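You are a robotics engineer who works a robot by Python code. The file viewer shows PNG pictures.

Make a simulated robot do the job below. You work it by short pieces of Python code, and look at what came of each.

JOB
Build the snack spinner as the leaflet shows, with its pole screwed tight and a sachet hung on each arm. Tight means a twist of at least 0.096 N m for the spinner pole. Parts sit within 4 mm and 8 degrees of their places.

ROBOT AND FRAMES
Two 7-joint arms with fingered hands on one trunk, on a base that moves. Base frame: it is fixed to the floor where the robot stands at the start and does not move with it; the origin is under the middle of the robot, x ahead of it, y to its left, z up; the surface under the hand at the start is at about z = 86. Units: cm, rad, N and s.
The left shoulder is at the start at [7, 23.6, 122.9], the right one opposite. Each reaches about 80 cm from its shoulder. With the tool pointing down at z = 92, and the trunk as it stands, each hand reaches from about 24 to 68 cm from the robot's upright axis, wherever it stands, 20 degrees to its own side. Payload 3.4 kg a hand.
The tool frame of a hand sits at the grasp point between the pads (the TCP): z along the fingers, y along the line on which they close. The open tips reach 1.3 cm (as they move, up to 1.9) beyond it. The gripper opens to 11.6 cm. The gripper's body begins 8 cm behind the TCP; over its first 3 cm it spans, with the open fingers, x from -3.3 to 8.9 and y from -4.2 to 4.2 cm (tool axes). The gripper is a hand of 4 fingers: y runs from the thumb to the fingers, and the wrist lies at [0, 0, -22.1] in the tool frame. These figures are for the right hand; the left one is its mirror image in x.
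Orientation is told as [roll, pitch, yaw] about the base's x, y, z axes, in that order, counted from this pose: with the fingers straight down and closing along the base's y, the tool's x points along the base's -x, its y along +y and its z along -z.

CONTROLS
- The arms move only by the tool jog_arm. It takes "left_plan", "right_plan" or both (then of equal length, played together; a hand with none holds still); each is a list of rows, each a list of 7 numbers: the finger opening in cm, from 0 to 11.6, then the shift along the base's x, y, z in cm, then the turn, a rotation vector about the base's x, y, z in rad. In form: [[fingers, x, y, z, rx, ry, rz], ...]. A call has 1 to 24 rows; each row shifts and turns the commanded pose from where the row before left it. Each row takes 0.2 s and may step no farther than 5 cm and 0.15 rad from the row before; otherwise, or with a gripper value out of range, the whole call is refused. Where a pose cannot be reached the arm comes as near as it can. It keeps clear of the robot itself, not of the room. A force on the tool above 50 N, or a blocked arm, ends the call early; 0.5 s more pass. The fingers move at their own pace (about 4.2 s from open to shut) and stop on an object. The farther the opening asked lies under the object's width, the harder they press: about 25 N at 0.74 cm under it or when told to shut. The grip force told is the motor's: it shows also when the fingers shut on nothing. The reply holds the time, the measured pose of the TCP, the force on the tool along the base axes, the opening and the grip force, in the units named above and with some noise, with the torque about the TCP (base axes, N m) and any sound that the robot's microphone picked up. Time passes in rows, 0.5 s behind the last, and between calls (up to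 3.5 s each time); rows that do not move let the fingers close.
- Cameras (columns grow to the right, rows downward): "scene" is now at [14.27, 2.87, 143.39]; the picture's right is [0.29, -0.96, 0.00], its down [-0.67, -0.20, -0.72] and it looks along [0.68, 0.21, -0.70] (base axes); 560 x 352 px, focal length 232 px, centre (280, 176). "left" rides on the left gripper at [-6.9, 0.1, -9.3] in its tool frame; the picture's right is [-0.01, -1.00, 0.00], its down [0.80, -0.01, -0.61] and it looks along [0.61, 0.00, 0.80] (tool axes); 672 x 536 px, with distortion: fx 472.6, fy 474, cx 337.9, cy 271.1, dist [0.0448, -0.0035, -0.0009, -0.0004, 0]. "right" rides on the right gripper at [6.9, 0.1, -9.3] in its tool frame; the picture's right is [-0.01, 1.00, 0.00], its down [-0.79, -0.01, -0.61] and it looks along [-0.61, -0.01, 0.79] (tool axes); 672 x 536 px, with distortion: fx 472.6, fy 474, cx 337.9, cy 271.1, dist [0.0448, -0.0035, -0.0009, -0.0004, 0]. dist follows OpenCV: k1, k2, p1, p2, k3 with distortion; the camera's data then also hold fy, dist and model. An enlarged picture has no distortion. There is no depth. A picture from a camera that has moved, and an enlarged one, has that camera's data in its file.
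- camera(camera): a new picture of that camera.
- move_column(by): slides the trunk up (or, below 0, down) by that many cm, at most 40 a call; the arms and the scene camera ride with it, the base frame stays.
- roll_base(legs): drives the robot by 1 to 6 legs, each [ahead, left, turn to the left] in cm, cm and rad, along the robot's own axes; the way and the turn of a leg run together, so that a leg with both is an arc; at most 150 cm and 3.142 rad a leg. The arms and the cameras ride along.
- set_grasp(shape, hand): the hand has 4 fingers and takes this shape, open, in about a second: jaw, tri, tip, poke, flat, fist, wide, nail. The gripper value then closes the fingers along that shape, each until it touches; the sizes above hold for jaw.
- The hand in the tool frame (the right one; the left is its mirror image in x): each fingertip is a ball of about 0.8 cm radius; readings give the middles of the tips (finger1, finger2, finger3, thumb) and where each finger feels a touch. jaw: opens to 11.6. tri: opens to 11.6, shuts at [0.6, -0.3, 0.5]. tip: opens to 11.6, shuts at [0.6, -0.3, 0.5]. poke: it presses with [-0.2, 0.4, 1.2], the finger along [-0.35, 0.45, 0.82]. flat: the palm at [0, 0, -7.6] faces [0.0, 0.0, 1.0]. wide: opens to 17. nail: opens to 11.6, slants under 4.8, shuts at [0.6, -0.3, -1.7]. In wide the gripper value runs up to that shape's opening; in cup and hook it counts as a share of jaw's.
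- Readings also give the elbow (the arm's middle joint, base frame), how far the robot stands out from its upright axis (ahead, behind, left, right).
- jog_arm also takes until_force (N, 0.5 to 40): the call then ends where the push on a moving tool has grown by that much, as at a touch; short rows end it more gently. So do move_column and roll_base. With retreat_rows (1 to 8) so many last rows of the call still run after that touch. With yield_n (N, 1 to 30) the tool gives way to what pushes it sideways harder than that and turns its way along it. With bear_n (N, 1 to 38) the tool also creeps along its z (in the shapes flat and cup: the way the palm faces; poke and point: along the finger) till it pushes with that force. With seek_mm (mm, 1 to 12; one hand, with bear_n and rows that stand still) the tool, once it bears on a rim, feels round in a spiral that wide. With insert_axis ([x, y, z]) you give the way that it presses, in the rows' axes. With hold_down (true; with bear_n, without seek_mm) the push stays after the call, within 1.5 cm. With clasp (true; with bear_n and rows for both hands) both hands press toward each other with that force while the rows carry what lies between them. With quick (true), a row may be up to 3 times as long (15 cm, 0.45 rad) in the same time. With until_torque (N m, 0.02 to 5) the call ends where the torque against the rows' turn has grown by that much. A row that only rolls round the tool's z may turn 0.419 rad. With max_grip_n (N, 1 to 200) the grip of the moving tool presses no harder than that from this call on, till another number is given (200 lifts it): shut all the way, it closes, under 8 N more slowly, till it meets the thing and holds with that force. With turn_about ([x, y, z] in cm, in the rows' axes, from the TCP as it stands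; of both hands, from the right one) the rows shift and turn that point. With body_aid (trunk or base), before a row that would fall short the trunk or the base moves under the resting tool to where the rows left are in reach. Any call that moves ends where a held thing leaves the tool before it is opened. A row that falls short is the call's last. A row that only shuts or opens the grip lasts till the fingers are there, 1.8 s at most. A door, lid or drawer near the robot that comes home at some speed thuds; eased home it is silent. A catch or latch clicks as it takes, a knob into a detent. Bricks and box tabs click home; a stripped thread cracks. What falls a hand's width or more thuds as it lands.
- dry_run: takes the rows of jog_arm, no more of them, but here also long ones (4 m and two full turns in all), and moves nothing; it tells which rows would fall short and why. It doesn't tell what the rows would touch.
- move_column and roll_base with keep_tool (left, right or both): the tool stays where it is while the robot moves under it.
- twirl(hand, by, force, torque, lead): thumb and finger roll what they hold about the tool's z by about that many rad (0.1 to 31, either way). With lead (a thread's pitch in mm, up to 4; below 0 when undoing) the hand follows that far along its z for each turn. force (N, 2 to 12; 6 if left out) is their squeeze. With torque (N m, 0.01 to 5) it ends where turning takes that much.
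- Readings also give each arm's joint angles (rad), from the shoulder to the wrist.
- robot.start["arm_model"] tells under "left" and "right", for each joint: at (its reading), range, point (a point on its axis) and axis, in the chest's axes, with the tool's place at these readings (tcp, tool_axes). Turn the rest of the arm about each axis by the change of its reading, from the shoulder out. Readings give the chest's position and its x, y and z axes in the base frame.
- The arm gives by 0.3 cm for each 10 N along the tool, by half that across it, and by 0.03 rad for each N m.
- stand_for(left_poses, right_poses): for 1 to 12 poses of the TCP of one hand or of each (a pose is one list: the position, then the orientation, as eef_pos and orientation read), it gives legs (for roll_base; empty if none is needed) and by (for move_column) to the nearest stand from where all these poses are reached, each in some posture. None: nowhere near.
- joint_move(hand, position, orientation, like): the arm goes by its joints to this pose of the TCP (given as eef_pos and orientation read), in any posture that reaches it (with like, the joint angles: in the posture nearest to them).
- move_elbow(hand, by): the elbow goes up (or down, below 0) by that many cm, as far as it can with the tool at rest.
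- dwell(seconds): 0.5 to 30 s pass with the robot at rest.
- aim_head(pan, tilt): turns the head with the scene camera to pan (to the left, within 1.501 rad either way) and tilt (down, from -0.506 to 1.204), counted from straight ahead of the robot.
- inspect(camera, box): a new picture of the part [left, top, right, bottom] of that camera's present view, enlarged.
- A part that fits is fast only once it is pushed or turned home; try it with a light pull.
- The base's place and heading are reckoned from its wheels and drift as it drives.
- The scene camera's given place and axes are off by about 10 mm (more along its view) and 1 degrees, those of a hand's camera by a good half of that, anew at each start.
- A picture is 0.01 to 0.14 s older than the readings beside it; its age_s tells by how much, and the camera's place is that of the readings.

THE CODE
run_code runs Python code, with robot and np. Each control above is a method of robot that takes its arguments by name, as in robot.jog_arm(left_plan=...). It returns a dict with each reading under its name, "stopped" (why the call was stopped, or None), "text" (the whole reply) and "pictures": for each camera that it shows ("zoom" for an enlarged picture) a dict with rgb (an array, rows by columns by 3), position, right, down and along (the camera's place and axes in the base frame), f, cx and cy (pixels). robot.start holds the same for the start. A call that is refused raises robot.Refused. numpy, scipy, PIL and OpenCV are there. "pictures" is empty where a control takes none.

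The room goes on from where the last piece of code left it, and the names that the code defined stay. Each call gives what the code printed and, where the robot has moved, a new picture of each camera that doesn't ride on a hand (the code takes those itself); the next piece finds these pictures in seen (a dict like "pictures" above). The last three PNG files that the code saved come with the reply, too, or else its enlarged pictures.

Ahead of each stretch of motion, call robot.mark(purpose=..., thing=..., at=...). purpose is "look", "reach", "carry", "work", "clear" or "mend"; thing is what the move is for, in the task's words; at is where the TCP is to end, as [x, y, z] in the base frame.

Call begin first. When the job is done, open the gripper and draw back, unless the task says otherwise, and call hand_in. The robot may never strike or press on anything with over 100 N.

Request:
begin()

```text
The code runs in /workdir/runs/start0.
clock: 0.0
left_eef_pos: [37.34, 34.44, 113.16]
left_orientation: [-0.002, 0.002, 0.001]
left_contact_force: [-0.2, 0.3, -0.6]
left_wrist_torque: [-0.03, 0.0, -0.02]
left_gripper_width: 11.56
left_gripper_force: 0.0
left_shape: jaw
left_fingertips: [[-1.83, 6.54, 0.46], [1.83, 6.59, 0.52], [1.92, -6.56, 0.46], [-1.9, -6.57, 0.59]]
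left_joint angles: [1.201, 1.368, -0.745, 2.079, 1.74, -2.009, 2.286]
left_elbow: [14.8, 49.97, 122.35]
right_eef_pos: [54.57, -8.62, 119.68]
right_orientation: [-0.003, 0.002, 0.0]
right_contact_force: [-0.3, -0.1, 0.3]
right_wrist_torque: [0.0, -0.01, -0.03]
right_gripper_width: 11.59
right_gripper_force: 0.0
right_shape: jaw
right_fingertips: [[1.98, 6.61, 0.51], [-1.83, 6.59, 0.56], [-1.87, -6.54, 0.56], [1.98, -6.6, 0.52]]
right_joint angles: [1.805, 0.237, -1.292, 1.031, -1.541, 1.97, 2.402]
right_elbow: [33.51, -27.51, 129.94]
trunk travel left (down, up): [-73.6, 20.4]
robot x, y, heading: [0.19, -0.0, -0.001]
stands out: [59.6, 26.3, 57.1, 34.6]
chest position: [0.38, 0.12, 122.9]
chest axes: [[1.0, 0.0, -0.0027], [0.0, 1.0, -0.0011], [0.0027, 0.0011, 1.0]]
head pan, tilt: [0.295, 0.77]
at 0 s; pictures: scene
```

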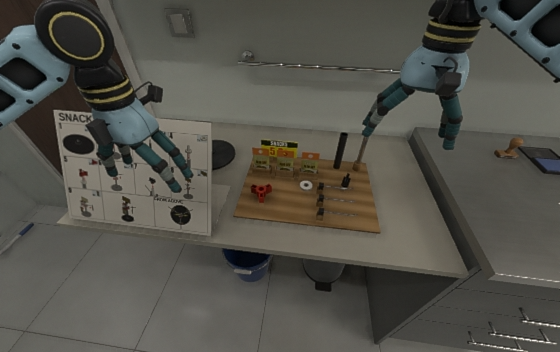

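```python
print(robot.start.keys())
print(robot.start['arm_model'])
r=robot.inspect(camera="scene", box=[45,100,225,245])
r=robot.inspect(camera="scene", box=[225,120,395,240])
r=robot.camera(camera="left")
from PIL import Image
print(r['text'])
```

```text
dict_keys(['stopped', 'text', 'clock', 'left_eef_pos', 'left_orientation', 'left_contact_force', 'left_wrist_torque', 'left_gripper_width', 'left_gripper_force', 'left_shape', 'left_fingertips', 'left_joint angles', 'left_elbow', 'right_eef_pos', 'right_orientation', 'right_contact_force', 'right_wrist_torque', 'right_gripper_width', 'right_gripper_force', 'right_shape', 'right_fingertips', 'right_joint angles', 'right_elbow', 'trunk travel left (down, up)', 'robot x, y, heading', 'stands out', 'chest position', 'chest axes', 'head pan, tilt', 'pictures', 'arm_model'])
{'left': {'at': [1.20079, 1.36886, -0.74456, 2.07816, 1.73922, -2.00835, 2.28708], 'range': [[-1.15192, 2.96706], [-0.40143, 2.56563], [-2.56563, 2.56563], [0.03491, 2.51327], [-2.86234, 2.86234], [-2.00713, 2.00713], [-3.00197, 3.00197]], 'point': [[6.66, 16.78, 0.05], [6.66, 23.47, 0.05], [8.2, 31.51, -0.53], [14.31, 49.87, -0.6], [22.63, 46.36, 3.98], [36.7, 34.08, 12.77], [36.72, 34.08, 7.27]], 'axis': [[0.0, -1.0, -0.0011], [0.359, -0.0011, 0.9333], [-0.1871, -0.9798, 0.0709], [0.4291, -0.1464, -0.8913], [-0.6815, 0.5952, -0.4259], [-0.6564, -0.7544, -0.0039], [-0.0044, -0.0014, 1.0]], 'slides': [False, False, False, False, False, False, False], 'tcp': [36.79, 34.11, -9.37], 'tool_axes': [[-1.0, -0.0001, -0.0044], [-0.0001, 1.0, 0.0014], [0.0044, 0.0014, -1.0]]}, 'right': {'at': [1.80467, 0.23754, -1.29154, 1.03097, -1.54113, 1.971, 2.40227], 'range': [[-1.15192, 2.96706], [-0.40143, 2.56563], [-2.56563, 2.56563], [0.03491, 2.51327], [-2.86234, 2.86234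], [-2.00713, 2.00713], [-3.00197, 3.00197]], 'point': [[6.66, -17.06, 0.01], [6.66, -23.75, 0.0], [14.41, -25.68, 1.87], [32.95, -27.51, 7.15], [41.05, -22.87, 11.05], [53.83, -8.83, 19.17], [53.85, -8.83, 13.67]], 'axis': [[0.0, -1.0, -0.0011], [0.2345, 0.0011, -0.9721], [0.9448, -0.2356, 0.2276], [-0.2884, -0.2689, 0.919], [0.6189, 0.68, 0.3932], [-0.7388, 0.6739, -0.0025], [0.0045, 0.0012, -1.0]], 'slides': [False, False, False, False, False, False, False], 'tcp': [53.93, -8.8, -2.97], 'tool_axes': [[-1.0, 0.0001, -0.0045], [0.0001, 1.0, 0.0012], [0.0045, 0.0012, -1.0]]}}
taken
at 0 s; pictures: 002_zoom.png, 003_zoom.png
```

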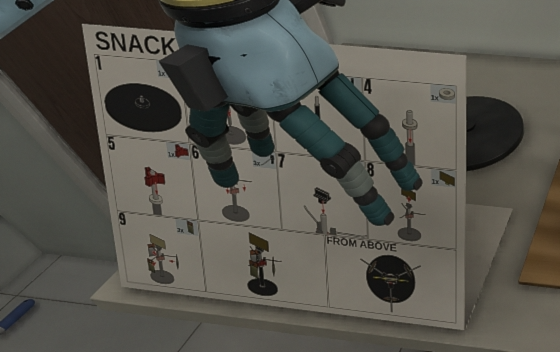

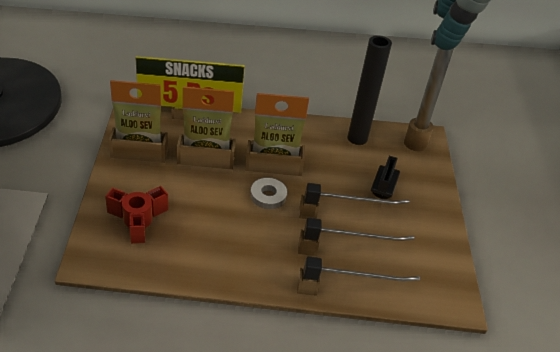

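```python
from PIL import Image
import numpy as np
def save(p,name):
    Image.fromarray(p['rgb']).save(name)
rl=robot.camera(camera="left"); save(rl['pictures']['left'],'l.png')
rr=robot.camera(camera="right"); save(rr['pictures']['right'],'r.png')
for k,v in rl['pictures']['left'].items():
    if k!='rgb': print(k,v)
for k,v in rr['pictures']['right'].items():
    if k!='rgb': print(k,v)
for k,v in robot.start['pictures']['scene'].items():
    if k!='rgb': print(k,v)
```

```text
position [ 44.45  34.35 122.54]
right [ 0.0086 -1.      0.0016]
down [-0.7949 -0.0059  0.6067]
along [-0.6067 -0.0066 -0.7949]
f 472.6
cx 337.9
cy 271.1
fy 474.0
dist [ 0.0448 -0.0035 -0.0009 -0.0004  0.    ]
model radial
age_s 0.032
position [ 47.74  -8.54 128.86]
right [ 0.0093  1.     -0.0032]
down [ 0.7961 -0.0055  0.6051]
along [ 0.6051 -0.0082 -0.7962]
f 472.6
cx 337.9
cy 271.1
fy 474.0
dist [ 0.0448 -0.0035 -0.0009 -0.0004  0.    ]
model radial
age_s 0.021
position [ 14.27   2.87 143.39]
right [ 2.915e-01 -9.566e-01  3.000e-04]
down [-0.668  -0.2037 -0.7158]
along [ 0.6848  0.2084 -0.6983]
f 232.4
cx 280.0
cy 176.0
age_s 0.036
at 0 s; pictures: l.png, r.png
```

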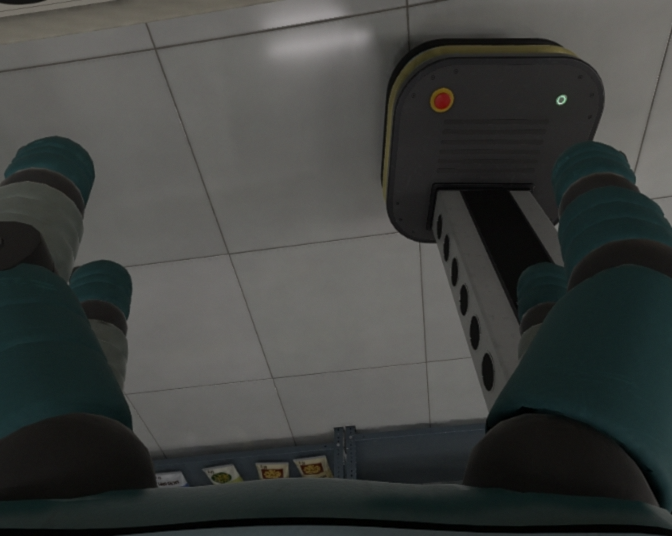

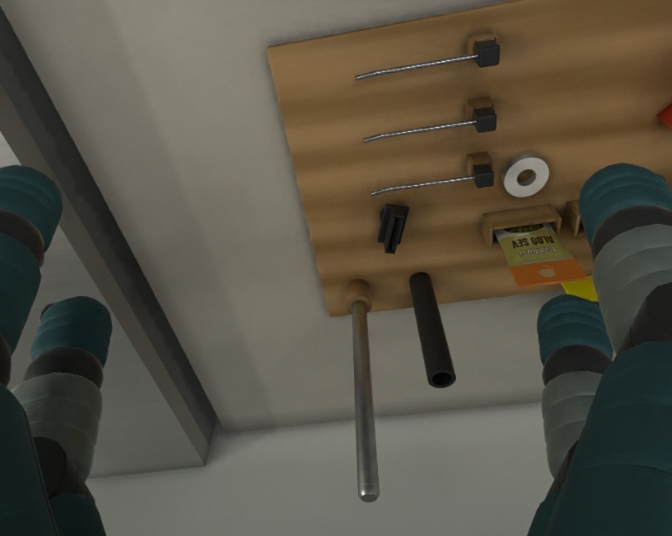

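```python
r=robot.inspect(camera="scene", box=[55,110,150,175])
r=robot.inspect(camera="scene", box=[125,115,220,180])
r=robot.inspect(camera="scene", box=[55,170,150,235])
for k,v in r['pictures']['zoom'].items():
    if k!='rgb': print(k,v)
print(r['pictures']['zoom']['rgb'].shape)
```

```text
position [ 14.27   2.87 143.39]
right [ 2.915e-01 -9.566e-01  3.000e-04]
down [-0.668  -0.2037 -0.7158]
along [ 0.6848  0.2084 -0.6983]
f 1258.6
cx 1241.2
cy 32.5
age_s 0.036
(352, 560, 3)
at 0 s; pictures: 007_zoom.png, 008_zoom.png, 009_zoom.png
```

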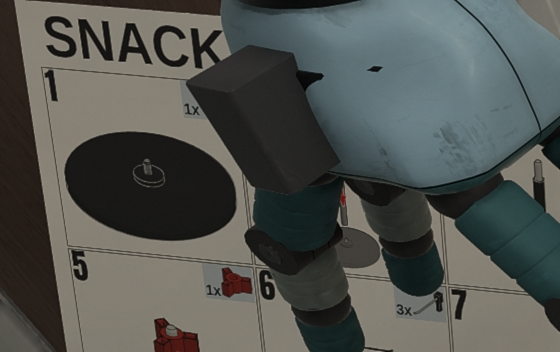

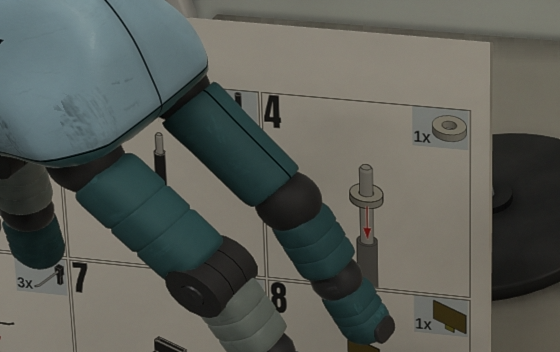

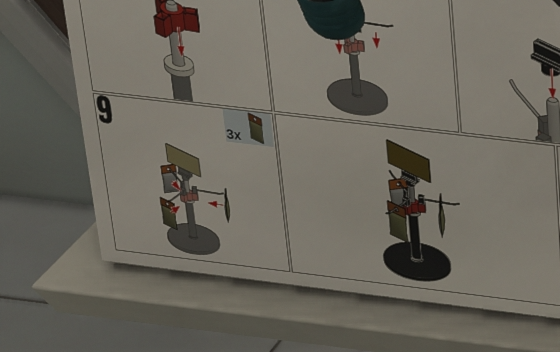

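```python
import cv2
from scipy.spatial.transform import Rotation as R
np.set_printoptions(precision=3,suppress=True)
def ray(p,u,v):
    f=p['f']; fy=p.get('fy',f)
    if 'dist' in p and p['dist'] is not None:
        K=np.array([[f,0,p['cx']],[0,fy,p['cy']],[0,0,1.]])
        x,y=cv2.undistortPoints(np.array([[[u,v]]],float),K,np.array(p['dist'],float))[0,0]
    else:
        x=(u-p['cx'])/f; y=(v-p['cy'])/fy
    d=np.array(p['along'])+x*np.array(p['right'])+y*np.array(p['down'])
    return np.array(p['position'],float), d/np.linalg.norm(d)
def onz(p,u,v,z):
    o,d=ray(p,u,v); return o+d*(z-o[2])/d[2]
def proj(p,X):
    X=np.array(X,float)-np.array(p['position'])
    z=X@np.array(p['along']); x=X@np.array(p['right'])/z; y=X@np.array(p['down'])/z
    if 'dist' in p and p['dist'] is not None:
        k1,k2,p1,p2,k3=p['dist']; r2=x*x+y*y
        s=1+k1*r2+k2*r2*r2+k3*r2**3
        x,y=x*s+2*p1*x*y+p2*(r2+2*x*x), y*s+p1*(r2+2*y*y)+2*p2*x*y
    return np.array([p['cx']+p['f']*x,p['cy']+p.get('fy',p['f'])*y]).T
def tri(obs):
    A=np.zeros((3,3));b=np.zeros(3); rs=[]
    for p,u,v in obs:
        o,d=ray(p,u,v); M=np.eye(3)-np.outer(d,d); A+=M; b+=M@o; rs.append((M,o))
    X=np.linalg.solve(A,b)
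    return X,[round(float(np.linalg.norm(M@(X-o))),2) for M,o in rs]
S0=robot.start['pictures']['scene']; R0=rr['pictures']['right']
for n,uv in dict(boardFL=(234,216),boardFR=(381,233),boardBR=(367,163),leafBL=(72,219),leafBR=(212,236),base=(212,155),tabFR=(468,277),tabFL=(57,222),tabBR=(413,135)).items():
    print(n,onz(S0,*uv,86))
print(tri([(S0,381,232),(R0,267,47)]))
print(tri([(S0,366.5,163),(R0,330,317)]))
print('washer',tri([(S0,306.5,185),(R0,526,176)]))
print('tube top',tri([(S0,344,134),(R0,441,379)]))
```

```text
boardFL [50.045 28.205 86.   ]
boardFR [ 56.81 -14.03  86.  ]
boardBR [86.758 -9.191 86.   ]
leafBL [35.009 73.787 86.   ]
leafBR [42.02  31.183 86.   ]
base [74.029 48.759 86.   ]
tabFR [ 50.115 -34.321  86.   ]
tabFL [32.907 77.043 86.   ]
tabBR [111.565 -27.55   86.   ]
(array([ 57.018, -14.327,  86.083]), [0.33, 0.33])
(array([90.658, -9.908, 82.674]), [0.28, 0.28])
washer (array([69.163,  9.964, 85.574]), [0.24, 0.24])
tube top (array([84.985,  1.343, 97.831]), [0.14, 0.14])
at 0 s; pictures: none, as the robot has not moved
```

```python
Z=robot.inspect(camera="scene", box=[45,100,225,245])['pictures']['zoom']
print({k:v for k,v in Z.items() if k!='rgb'})
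BL=onz(Z,121,291,87);BR=onz(Z,464,329,87)
print(BL,BR,np.linalg.norm(BL-BR))
e=(BR-BL)/np.linalg.norm(BR-BL)
for P,uv in ((BL,(79,24)),(BR,(466,55))):
    o,d=ray(Z,*uv); t=((P-o)@e)/(d@e); print(o+t*d)
for uv in ((91,298),(513,208),(523,128),(480,97),(480,170)): print(onz(Z,*uv,86.5))
L0=rl['pictures']['left']
for uv in ((430,42),(540,40),(385,200),(603,100)): print(onz(L0,*uv,15),onz(L0,*uv,25))
for uv in ((247,281),(323,290),(375,372)): print(onz(S0,*uv,0))
r=robot.inspect(camera="scene", box=[125,175,220,240])
```

```text
{'position': array([ 14.27,   2.87, 143.39]), 'right': array([ 0.291, -0.957,  0.   ]), 'down': array([-0.668, -0.204, -0.716]), 'along': array([ 0.685,  0.208, -0.698]), 'f': 564.2, 'cx': 632.0, 'cy': 184.5, 'age_s': 0.036}
[34.203 72.968 87.   ] [41.573 31.079 87.   ] 42.53253907393693
[ 49.923  75.734 113.434]
[ 57.831  33.939 112.466]
[32.561 76.106 86.5  ]
[60.794 34.252 86.5  ]
[77.397 40.418 86.5  ]
[83.024 51.076 86.5  ]
[66.429 42.305 86.5  ]
[22.061 14.868 15.   ] [24.143 16.68  25.   ]
[22.367 -7.689 15.   ] [24.42  -3.779 25.   ]
[-14.668  21.572  15.   ] [-9.17 22.76 25.  ]
[ 10.271 -24.848  15.   ] [ 13.449 -19.343  25.   ]
[62.21  38.263  0.   ]
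[70.439 -6.492  0.   ]
[ 40.769 -36.168   0.   ]
at 0 s; pictures: 010_zoom.png, 011_zoom.png
```

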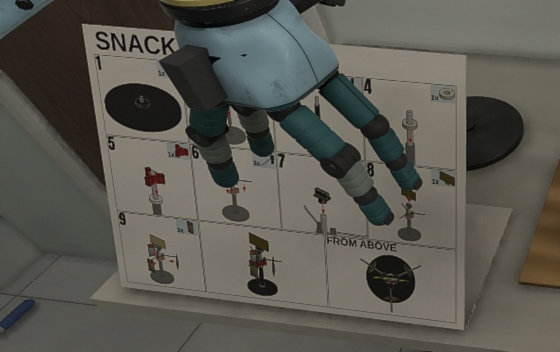

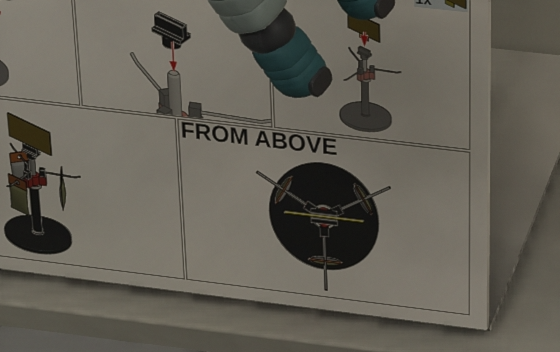

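```python
P={}
def zoom(cam,box,key=None):
    p=robot.inspect(camera=cam, box=[int(round(b)) for b in box])['pictures']['zoom']
    if key: P[key]=p
    return p
zoom('right',[340,20,570,204],'r0arms')
zoom('right',[330,180,470,330],'r0clip')
zoom('right',[460,140,620,310],'r0sach')
```

```text
at 0 s; pictures: 012_zoom.png, 013_zoom.png, 014_zoom.png
```

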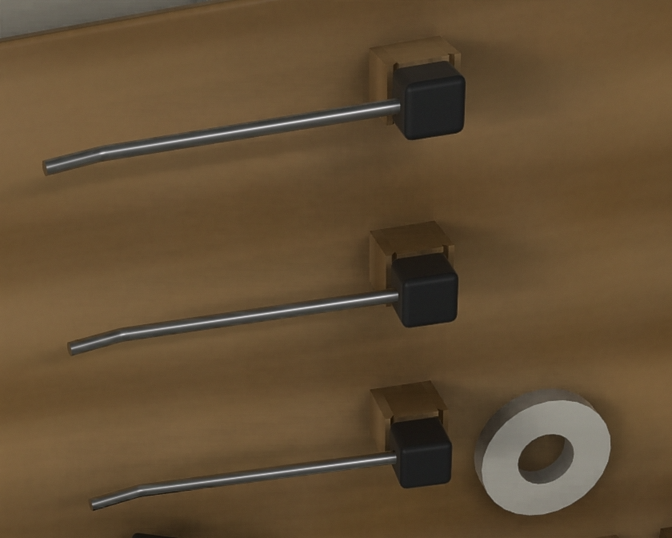

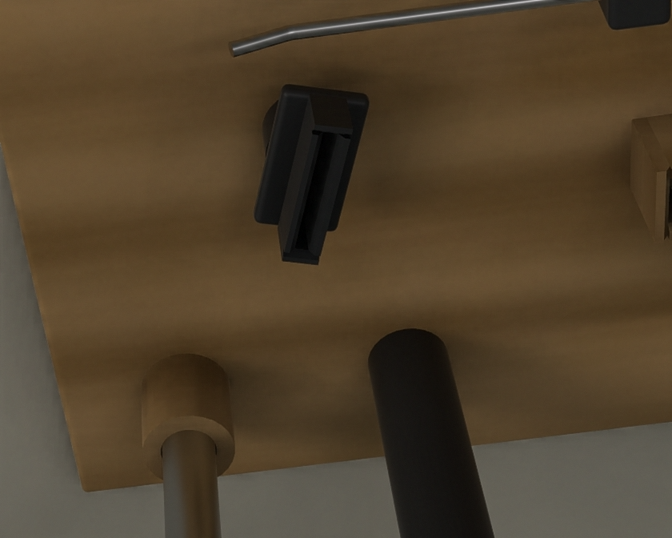

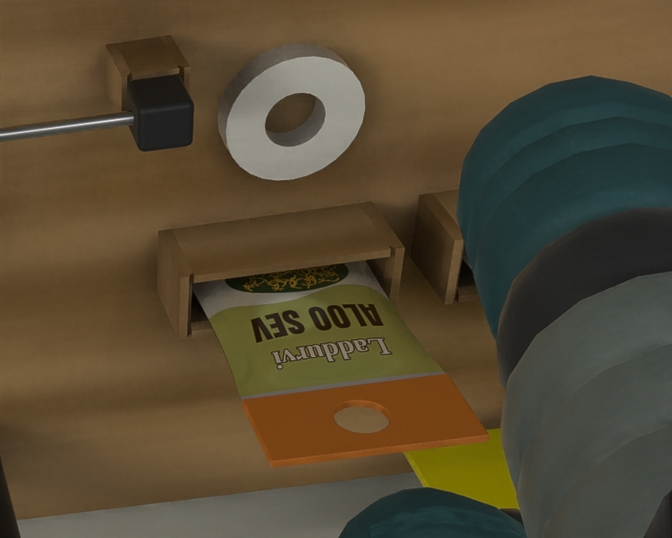

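```python
zoom('scene',[240,132,333,190],'s0sach')
zoom('scene',[290,168,383,226],'s0arms')
zoom('scene',[238,168,331,226],'s0hub')
```

```text
at 0 s; pictures: 015_zoom.png, 016_zoom.png, 017_zoom.png
```

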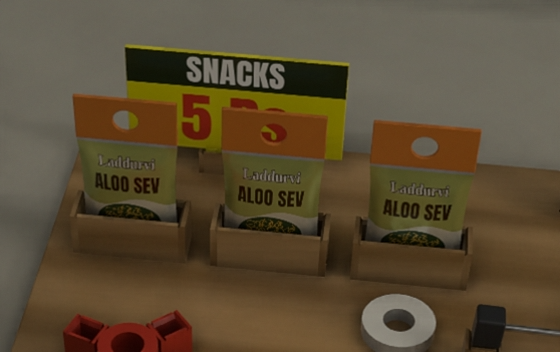

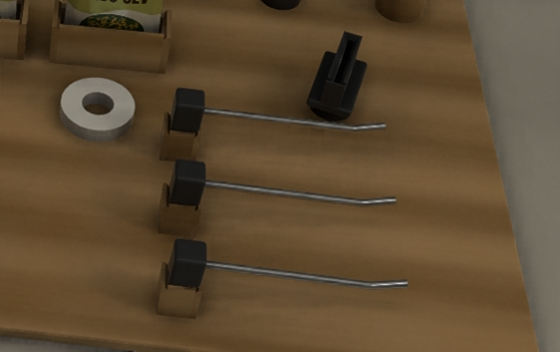

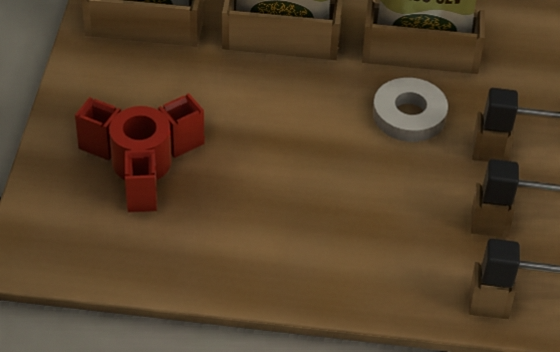

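```python
zoom('right',[330,350,470,520],'r0pole')
robot.mark(purpose="look", thing="leaflet", at=[37.3,34.4,129.2])
r=robot.move_column(by=16)
print(r['text'])
S1=robot.camera(camera='scene')['pictures']['scene']
for X in ([34.2,73,87],[41.6,31,87],[50,75.7,113.4],[57.8,34,112.5]): print(proj(S1,X))
```

```text
clock: 2.5
left_eef_pos: [37.48, 34.36, 129.15]
left_orientation: [-0.002, 0.002, 0.001]
left_contact_force: [-0.1, 0.3, 0.2]
left_wrist_torque: [0.03, -0.03, -0.01]
left_gripper_width: 11.56
left_gripper_force: 0.1
left_shape: jaw
left_fingertips: [[-1.83, 6.54, 0.46], [1.83, 6.59, 0.52], [1.92, -6.56, 0.46], [-1.9, -6.57, 0.59]]
left_joint angles: [1.203, 1.368, -0.745, 2.077, 1.742, -2.009, 2.288]
left_elbow: [14.65, 49.8, 138.27]
right_eef_pos: [54.63, -8.54, 135.62]
right_orientation: [-0.003, 0.002, 0.0]
right_contact_force: [-0.3, -0.3, 0.4]
right_wrist_torque: [0.01, 0.01, -0.02]
right_gripper_width: 11.59
right_gripper_force: 0.1
right_shape: jaw
right_fingertips: [[1.98, 6.61, 0.51], [-1.83, 6.59, 0.56], [-1.87, -6.54, 0.56], [1.98, -6.6, 0.52]]
right_joint angles: [1.808, 0.239, -1.299, 1.031, -1.534, 1.969, 2.402]
right_elbow: [33.39, -27.2, 146.12]
trunk travel left (down, up): [-89.6, 4.4]
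robot x, y, heading: [0.19, -0.0, -0.001]
stands out: [59.7, 26.3, 57.2, 34.6]
chest position: [0.4, 0.08, 138.79]
chest axes: [[1.0, 0.0, -0.0029], [0.0, 1.0, -0.0012], [0.0029, 0.0012, 1.0]]
head pan, tilt: [0.295, 0.77]
[ 99.056 247.477]
[221.282 262.186]
[ 87.819 157.227]
[222.359 169.738]
at 3 s; pictures: scene, 018_zoom.png
```

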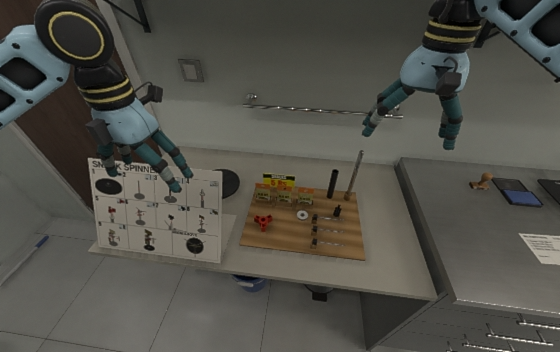

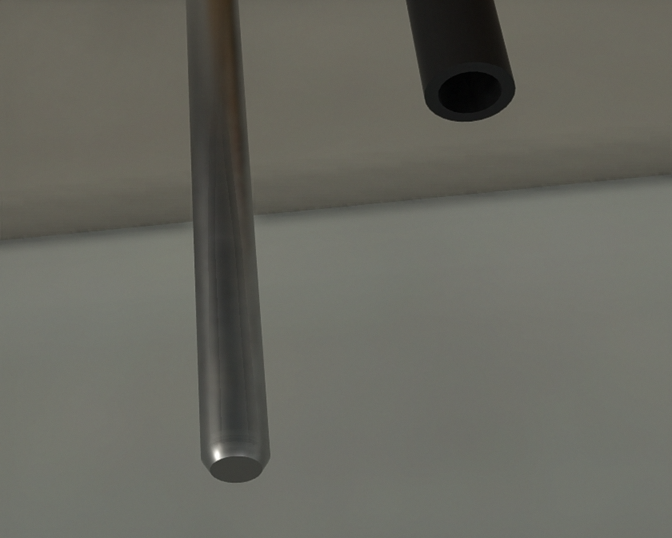

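```python
def big(p,name,s=2,gain=1.0,gamma=1.0):
    a=p['rgb'].astype(float)/255
    a=np.clip((a*gain)**gamma,0,1)
    im=Image.fromarray((a*255).astype(np.uint8)); im=im.resize((int(im.width*s),int(im.height*s)),Image.LANCZOS); im.save(name)
big(zoom('scene',[88,172,181,230]),'a.png',2,1.5)
big(zoom('scene',[135,177,228,235]),'b.png',2,1.5)
big(zoom('scene',[92,200,185,258]),'c.png',2,1.5)
```

```text
at 3 s; pictures: a.png, b.png, c.png
```

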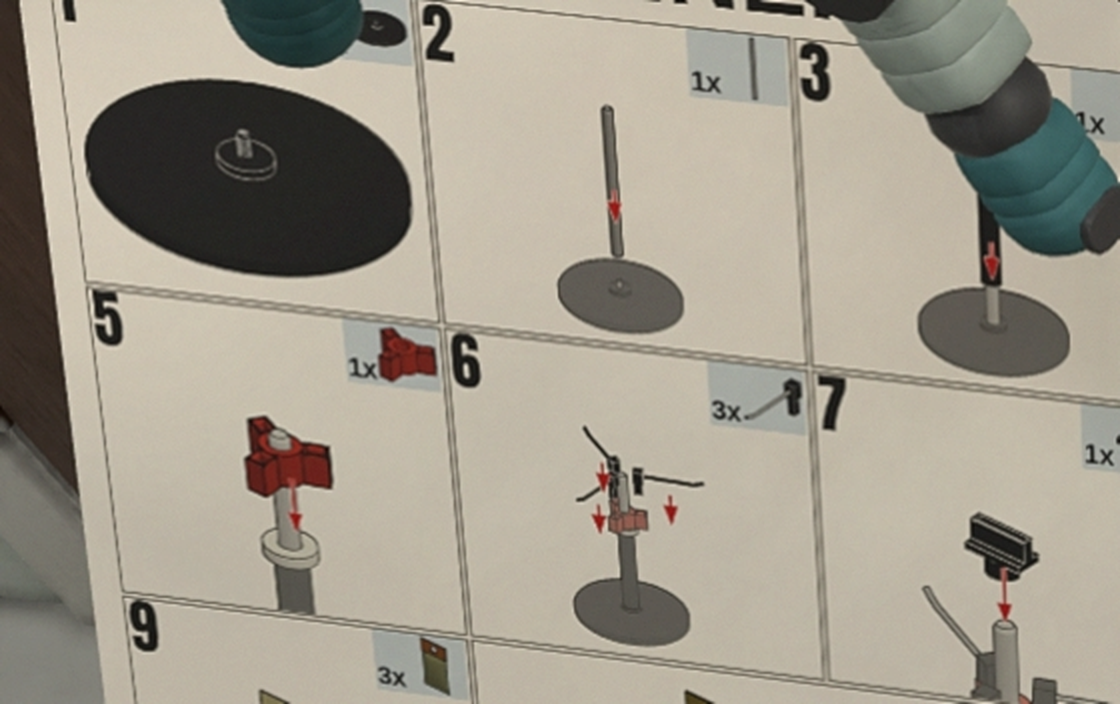

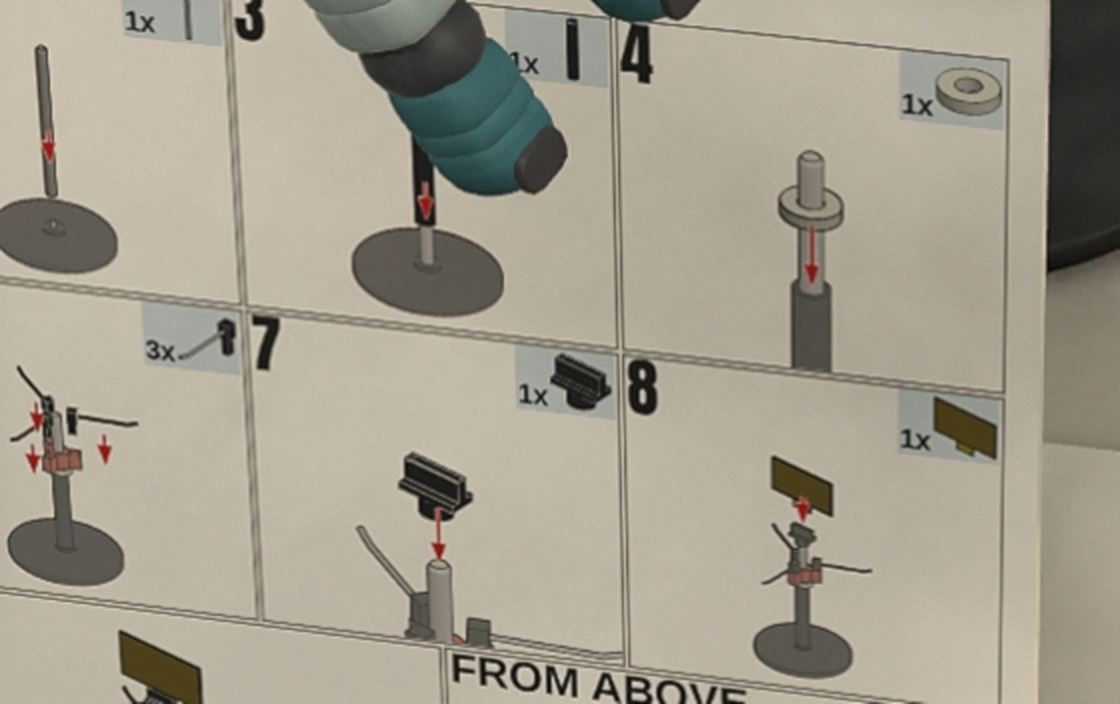

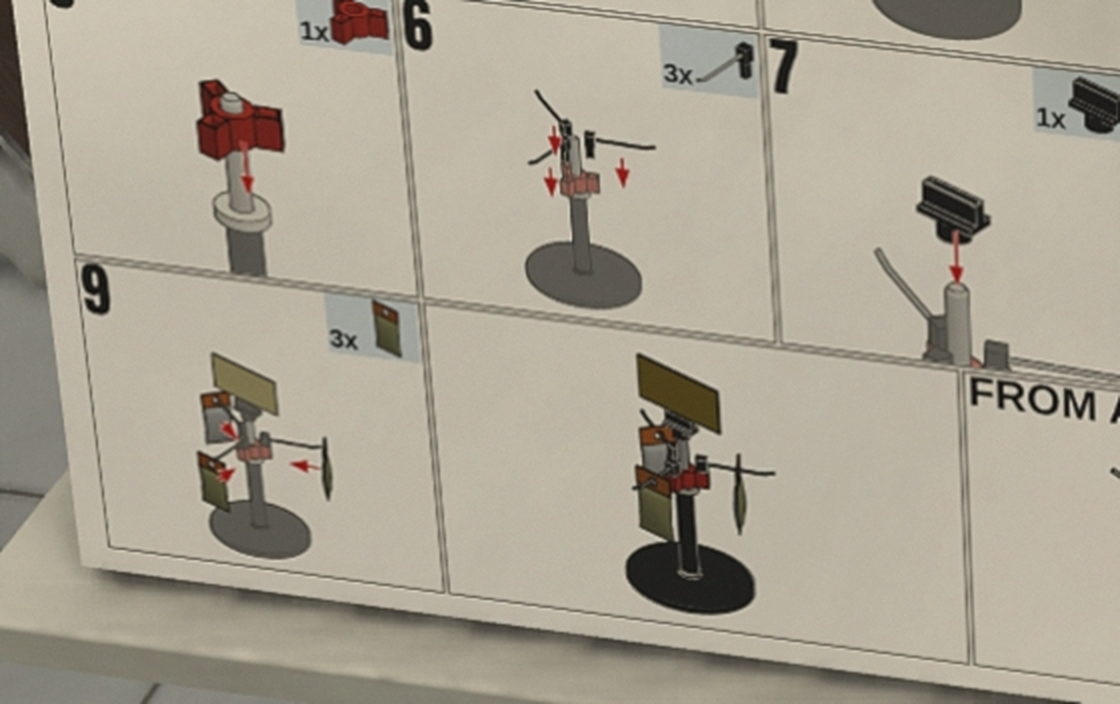

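```python
TL=np.array([49.923,75.734,113.434]);TR=np.array([57.831,33.939,112.466])
def rect(p,a0,a1,b0,b1,s=80):
    eu=(BR-BL)/np.linalg.norm(BR-BL); ev=((TL-BL)+(TR-BR))/2; ev/=np.linalg.norm(ev)
    A,B=np.meshgrid(np.arange(a0,a1,1/s),np.arange(b1,b0,-1/s))
    X=BL+A[...,None]*eu+B[...,None]*ev
    uv=proj(p,X.reshape(-1,3)).reshape(A.shape+(2,)).astype(np.float32)
    return cv2.remap(p['rgb'],uv[...,0],uv[...,1],cv2.INTER_CUBIC)
p=zoom('scene',[125,212,218,270])
big({'rgb':rect(p,16,42,0,10,50)},'a.png',1,1.6)
R1=robot.camera(camera='right')['pictures']['right']; big(R1,'b.png',1.5,1.3)
big(zoom('scene',[467,220,560,278]),'c.png',1,1.2)
```

```text
at 3 s; pictures: a.png, b.png, c.png
```

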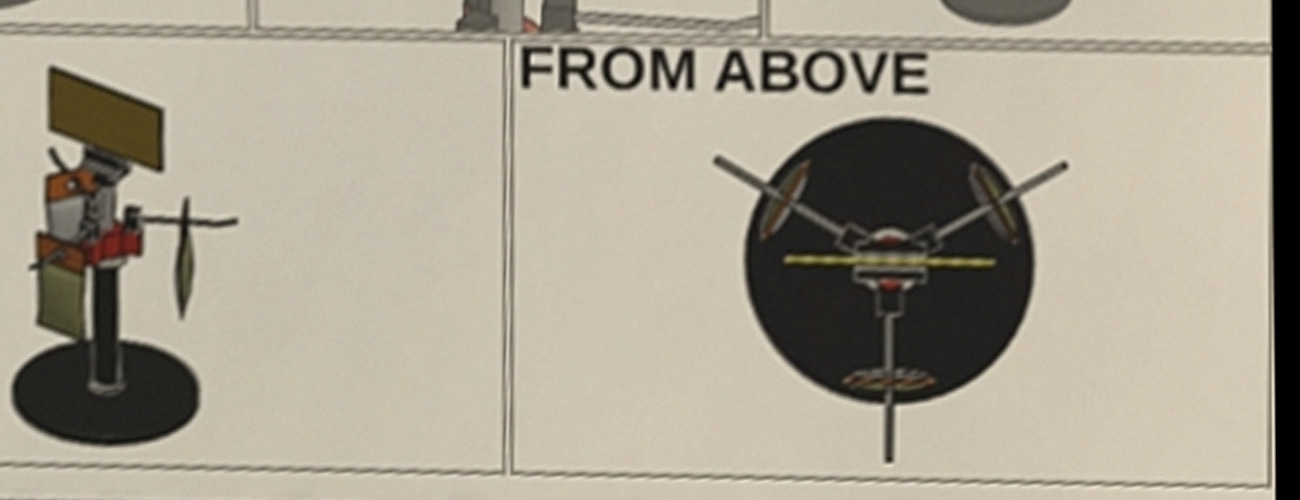

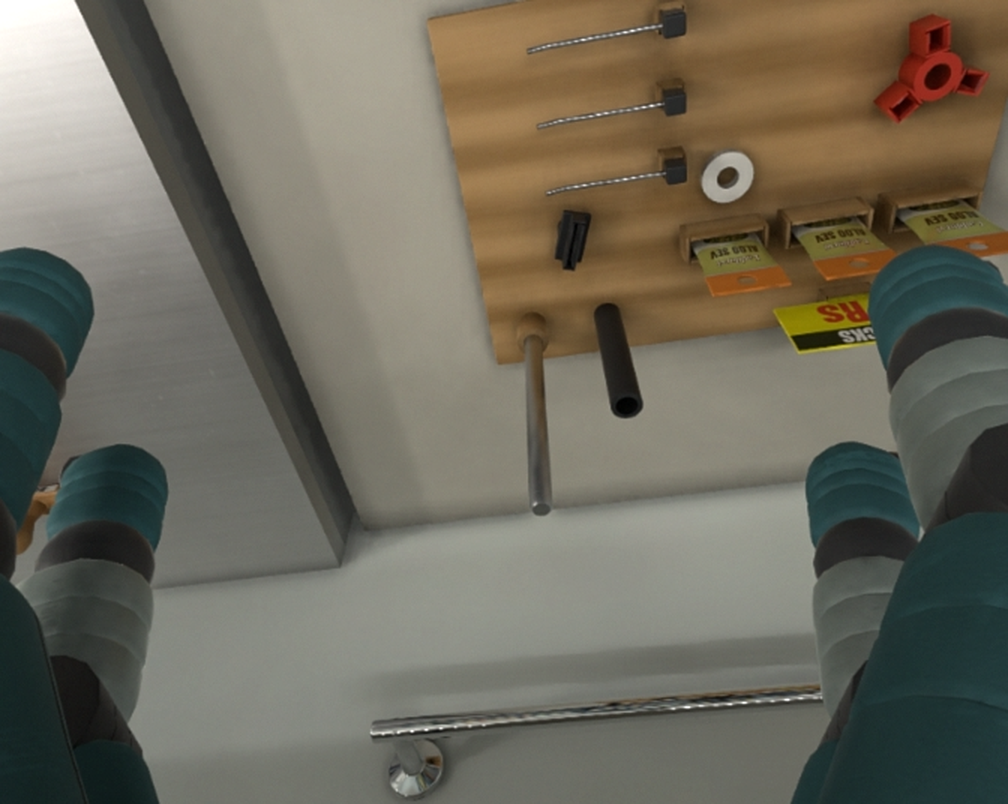

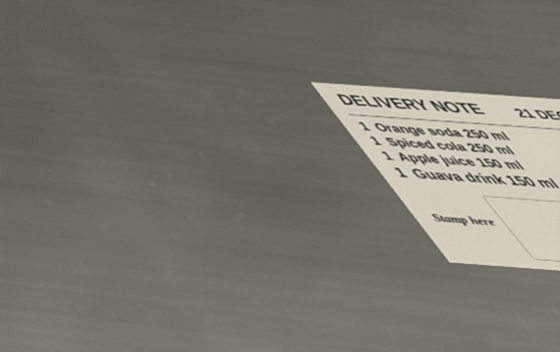

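```python
big(zoom('right',[340,0,520,144],'r1arms'),'a.png',1,1.3)
big(zoom('right',[300,200,490,352],'r1pole'),'b.png',1,1.3)
big(zoom('scene',[80,0,240,100],'s1br'),'c.png',1,1.5)
print(onz(R1,365/1.5,530/1.5,86),onz(R1,800/1.5,484/1.5,86),onz(S1,394,165,86))
```

```text
[110.907 -26.176  86.   ] [103.718  23.929  86.   ] [109.18  -24.826  86.   ]
at 3 s; pictures: a.png, b.png, c.png
```

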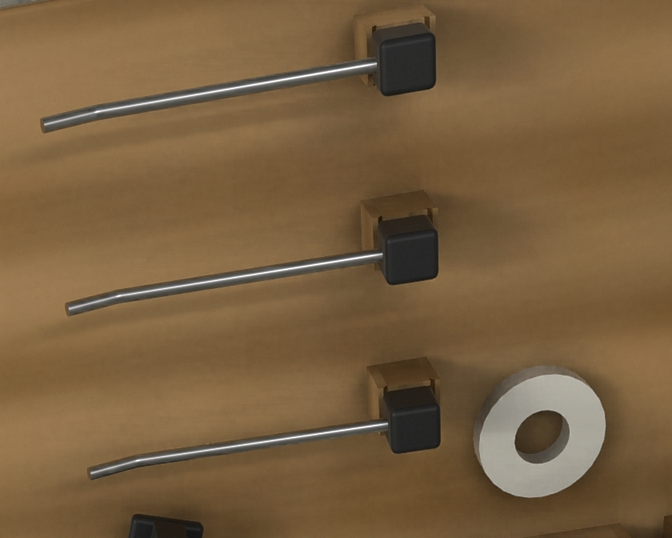

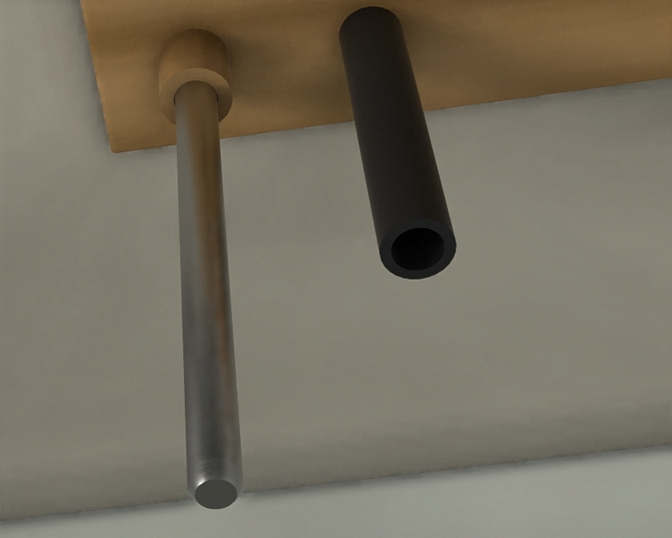

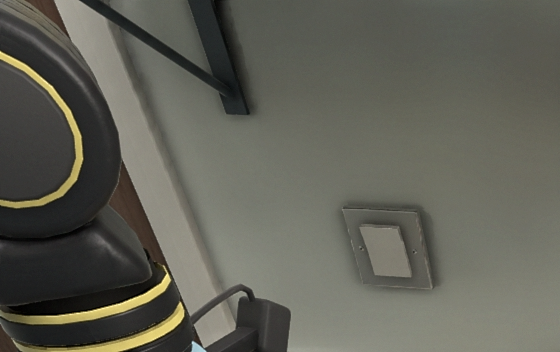

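```python
TH=0.155
U=np.array([np.cos(TH),np.sin(TH),0]);V=np.array([-np.sin(TH),np.cos(TH),0])
def uvz(X): return np.array([X@U,X@V,X[2]])
def xyz(u,v,z): return u*U+v*V+np.array([0,0,z])
def onplane(p,u,v,n,c):
    o,d=ray(p,u,v); return o+d*(c-o@n)/(d@n)
print('bracket',uvz(onplane(P['s1br'],237,114,U,105.5)),uvz(onplane(P['s1br'],203,0,U,105.5)),uvz(onplane(S1,478,47,U,105.5)))
for n,a,b in (('tip1',('r0arms',45,168),('r1arms',43,125)),('tip2',('r0arms',70,349),('r1arms',68,310)),('tip3',('r0arms',92,505),('r1arms',90,473)),
  ('blk1',('r0arms',436,107),('r1arms',409,66)),('blk2',('r0arms',430,300),('r1arms',412,257)),('blk3',('r0arms',426,465),('r1arms',416,429)),
  ('washer',('r0arms',546,458),('r1arms',542,436)),('pole',('r0pole',236,469),('r1pole',216,494)),('tube',('r0pole',470,91),('r1pole',418,248)),('bcorner',('r0clip',85,490),('r1pole',113,152)),('holder',('r0clip',190,450),('r1pole',196,97))):
    X,e=tri([(P[a[0]],a[1],a[2]),(P[b[0]],b[1],b[2])]); print(n,X,uvz(X),e)

AM=robot.start['arm_model']
def fk(hand,q):
    m=AM[hand]; T=np.eye(4); pts=[]
    for i in range(7):
        p=np.array(m['point'][i]);a=np.array(m['axis'][i]);a=a/np.linalg.norm(a)
        pts.append((T@np.r_[p,1])[:3])
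        Rm=R.from_rotvec(a*(q[i]-m['at'][i])).as_matrix(); A=np.eye(4);A[:3,:3]=Rm;A[:3,3]=p-Rm@p; T=T@A
    return (T@np.r_[m['tcp'],1])[:3], T[:3,:3]@np.array(m['tool_axes']).T, np.array(pts)
for q4 in (0.035,0.2,0.3,0.5,0.8,1.0,2.5):
    q=np.array(AM['right']['at']);q[3]=q4
    _,_,pts=fk('right',q); print(q4,np.linalg.norm(pts[5]-pts[1]))
print(onz(L0,437,190,25),onz(L0,530,190,25),onz(L0,437,190,30),onz(L0,530,190,30))
```

```text
bracket [105.5    63.014 137.21 ] [105.5    62.433 146.915] [105.5   -51.003 136.768]
tip1 [58.562 -7.283 89.22 ] [ 56.736 -16.237  89.22 ] [0.09, 0.09]
tip2 [63.622 -6.493 89.425] [ 61.857 -16.237  89.425] [0.08, 0.08]
tip3 [68.427 -5.731 90.035] [ 66.722 -16.226  90.035] [0.07, 0.07]
blk1 [57.204  3.121 88.81 ] [57.    -5.748 88.81 ] [0.01, 0.01]
blk2 [62.141  3.668 89.673] [61.962 -5.969 89.673] [0.03, 0.03]
blk3 [67.164  4.392 89.957] [67.037 -6.029 89.957] [0.04, 0.04]
washer [68.571  9.352 86.718] [69.193 -1.346 86.718] [0.02, 0.02]
pole [ 82.112  -6.581 111.063] [ 80.112 -19.179 111.063] [0.06, 0.06]
tube [ 81.229   0.44  100.749] [ 80.324 -12.106 100.749] [0.05, 0.05]
bcorner [86.969 -9.917 86.398] [ 84.395 -23.225  86.398] [0.08, 0.08]
holder [82.12  -6.581 89.874] [ 80.12  -19.18   89.874] [0.06, 0.06]
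0.035 57.79483536295018
0.2 57.989176391977914
0.3 57.915460251545234
0.5 57.335457633075016
0.8 55.397695125665976
1.0 53.413006609333635
2.5 23.81773890600299
[-6.538 11.039 25.   ] [ -6.49  -10.094  25.   ] [-3.924 12.234 30.   ] [-3.878 -7.816 30.   ]
at 3 s; pictures: none, as the robot has not moved
```

```python
robot.mark(purpose="look", thing="wall shelf above the table", at=[54.6,-8.5,135.6])
r=robot.aim_head(pan=0.295,tilt=0.45)
S2=robot.camera(camera='scene')['pictures']['scene']; big(S2,'a.png',2,1.3)
```

```text
at 4 s; pictures: scene, a.png
```

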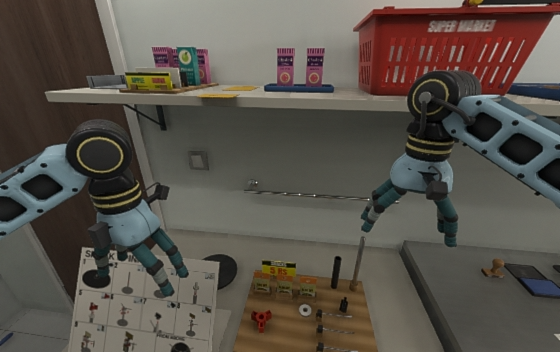

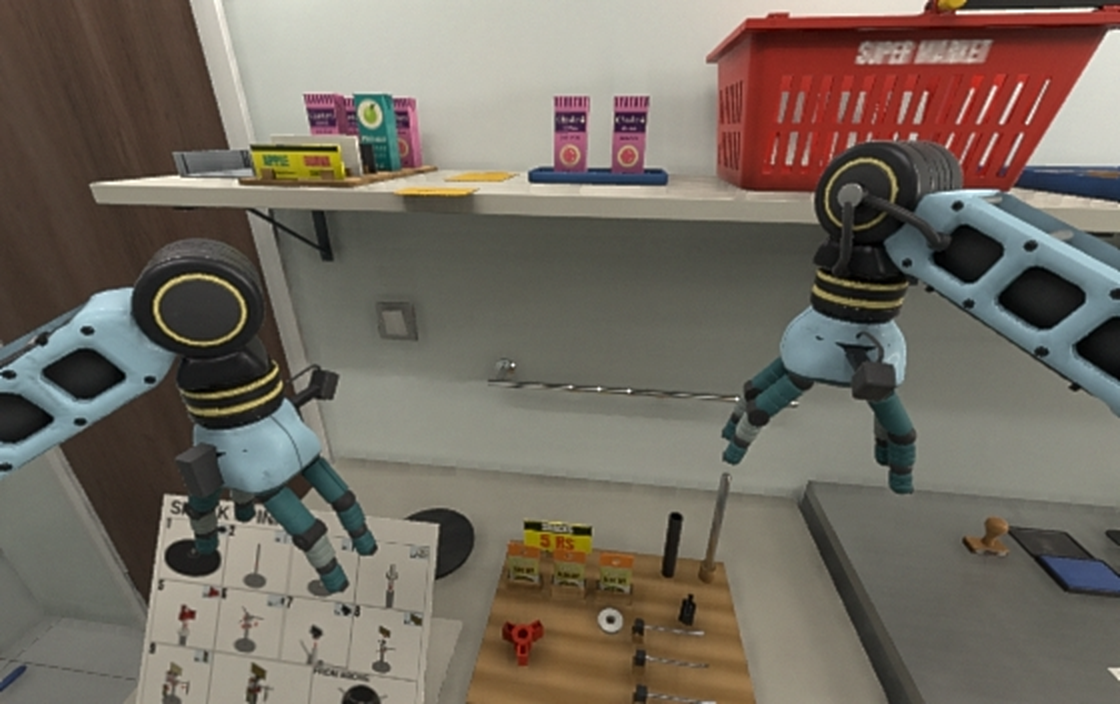

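```python
p=zoom('scene',[30,60,210,173],'shelf'); big(p,'a.png',2,1.3)
b=onplane(S2,480/2,172/2,U,105.5); b2=onplane(S2,700/2,177/2,U,105.5); print(uvz(b),uvz(b2))
zt=b[2]
f=onz(S2,600/2,196/2,zt); print(uvz(f)); print(uvz(onz(S2,91/2,183/2,zt)))
print(uvz(onplane(S2,600/2,219/2,U,f@U)))
print('bracket',uvz(onplane(S2,327/2,260/2,U,105.5)), uvz(onplane(S2,247/2,209/2,V,63)))
p=zoom('scene',[170,240,263,298],'s2base'); big(p,'b.png',2,1.5)
```

```text
[105.5    28.592 154.829] [105.5   -11.368 154.483]
[ 75.575   4.327 154.829]
[ 79.114  80.915 154.829]
[ 75.575   4.223 152.078]
bracket [105.5    63.619 136.877] [ 87.031  63.    150.231]
at 4 s; pictures: a.png, b.png
```

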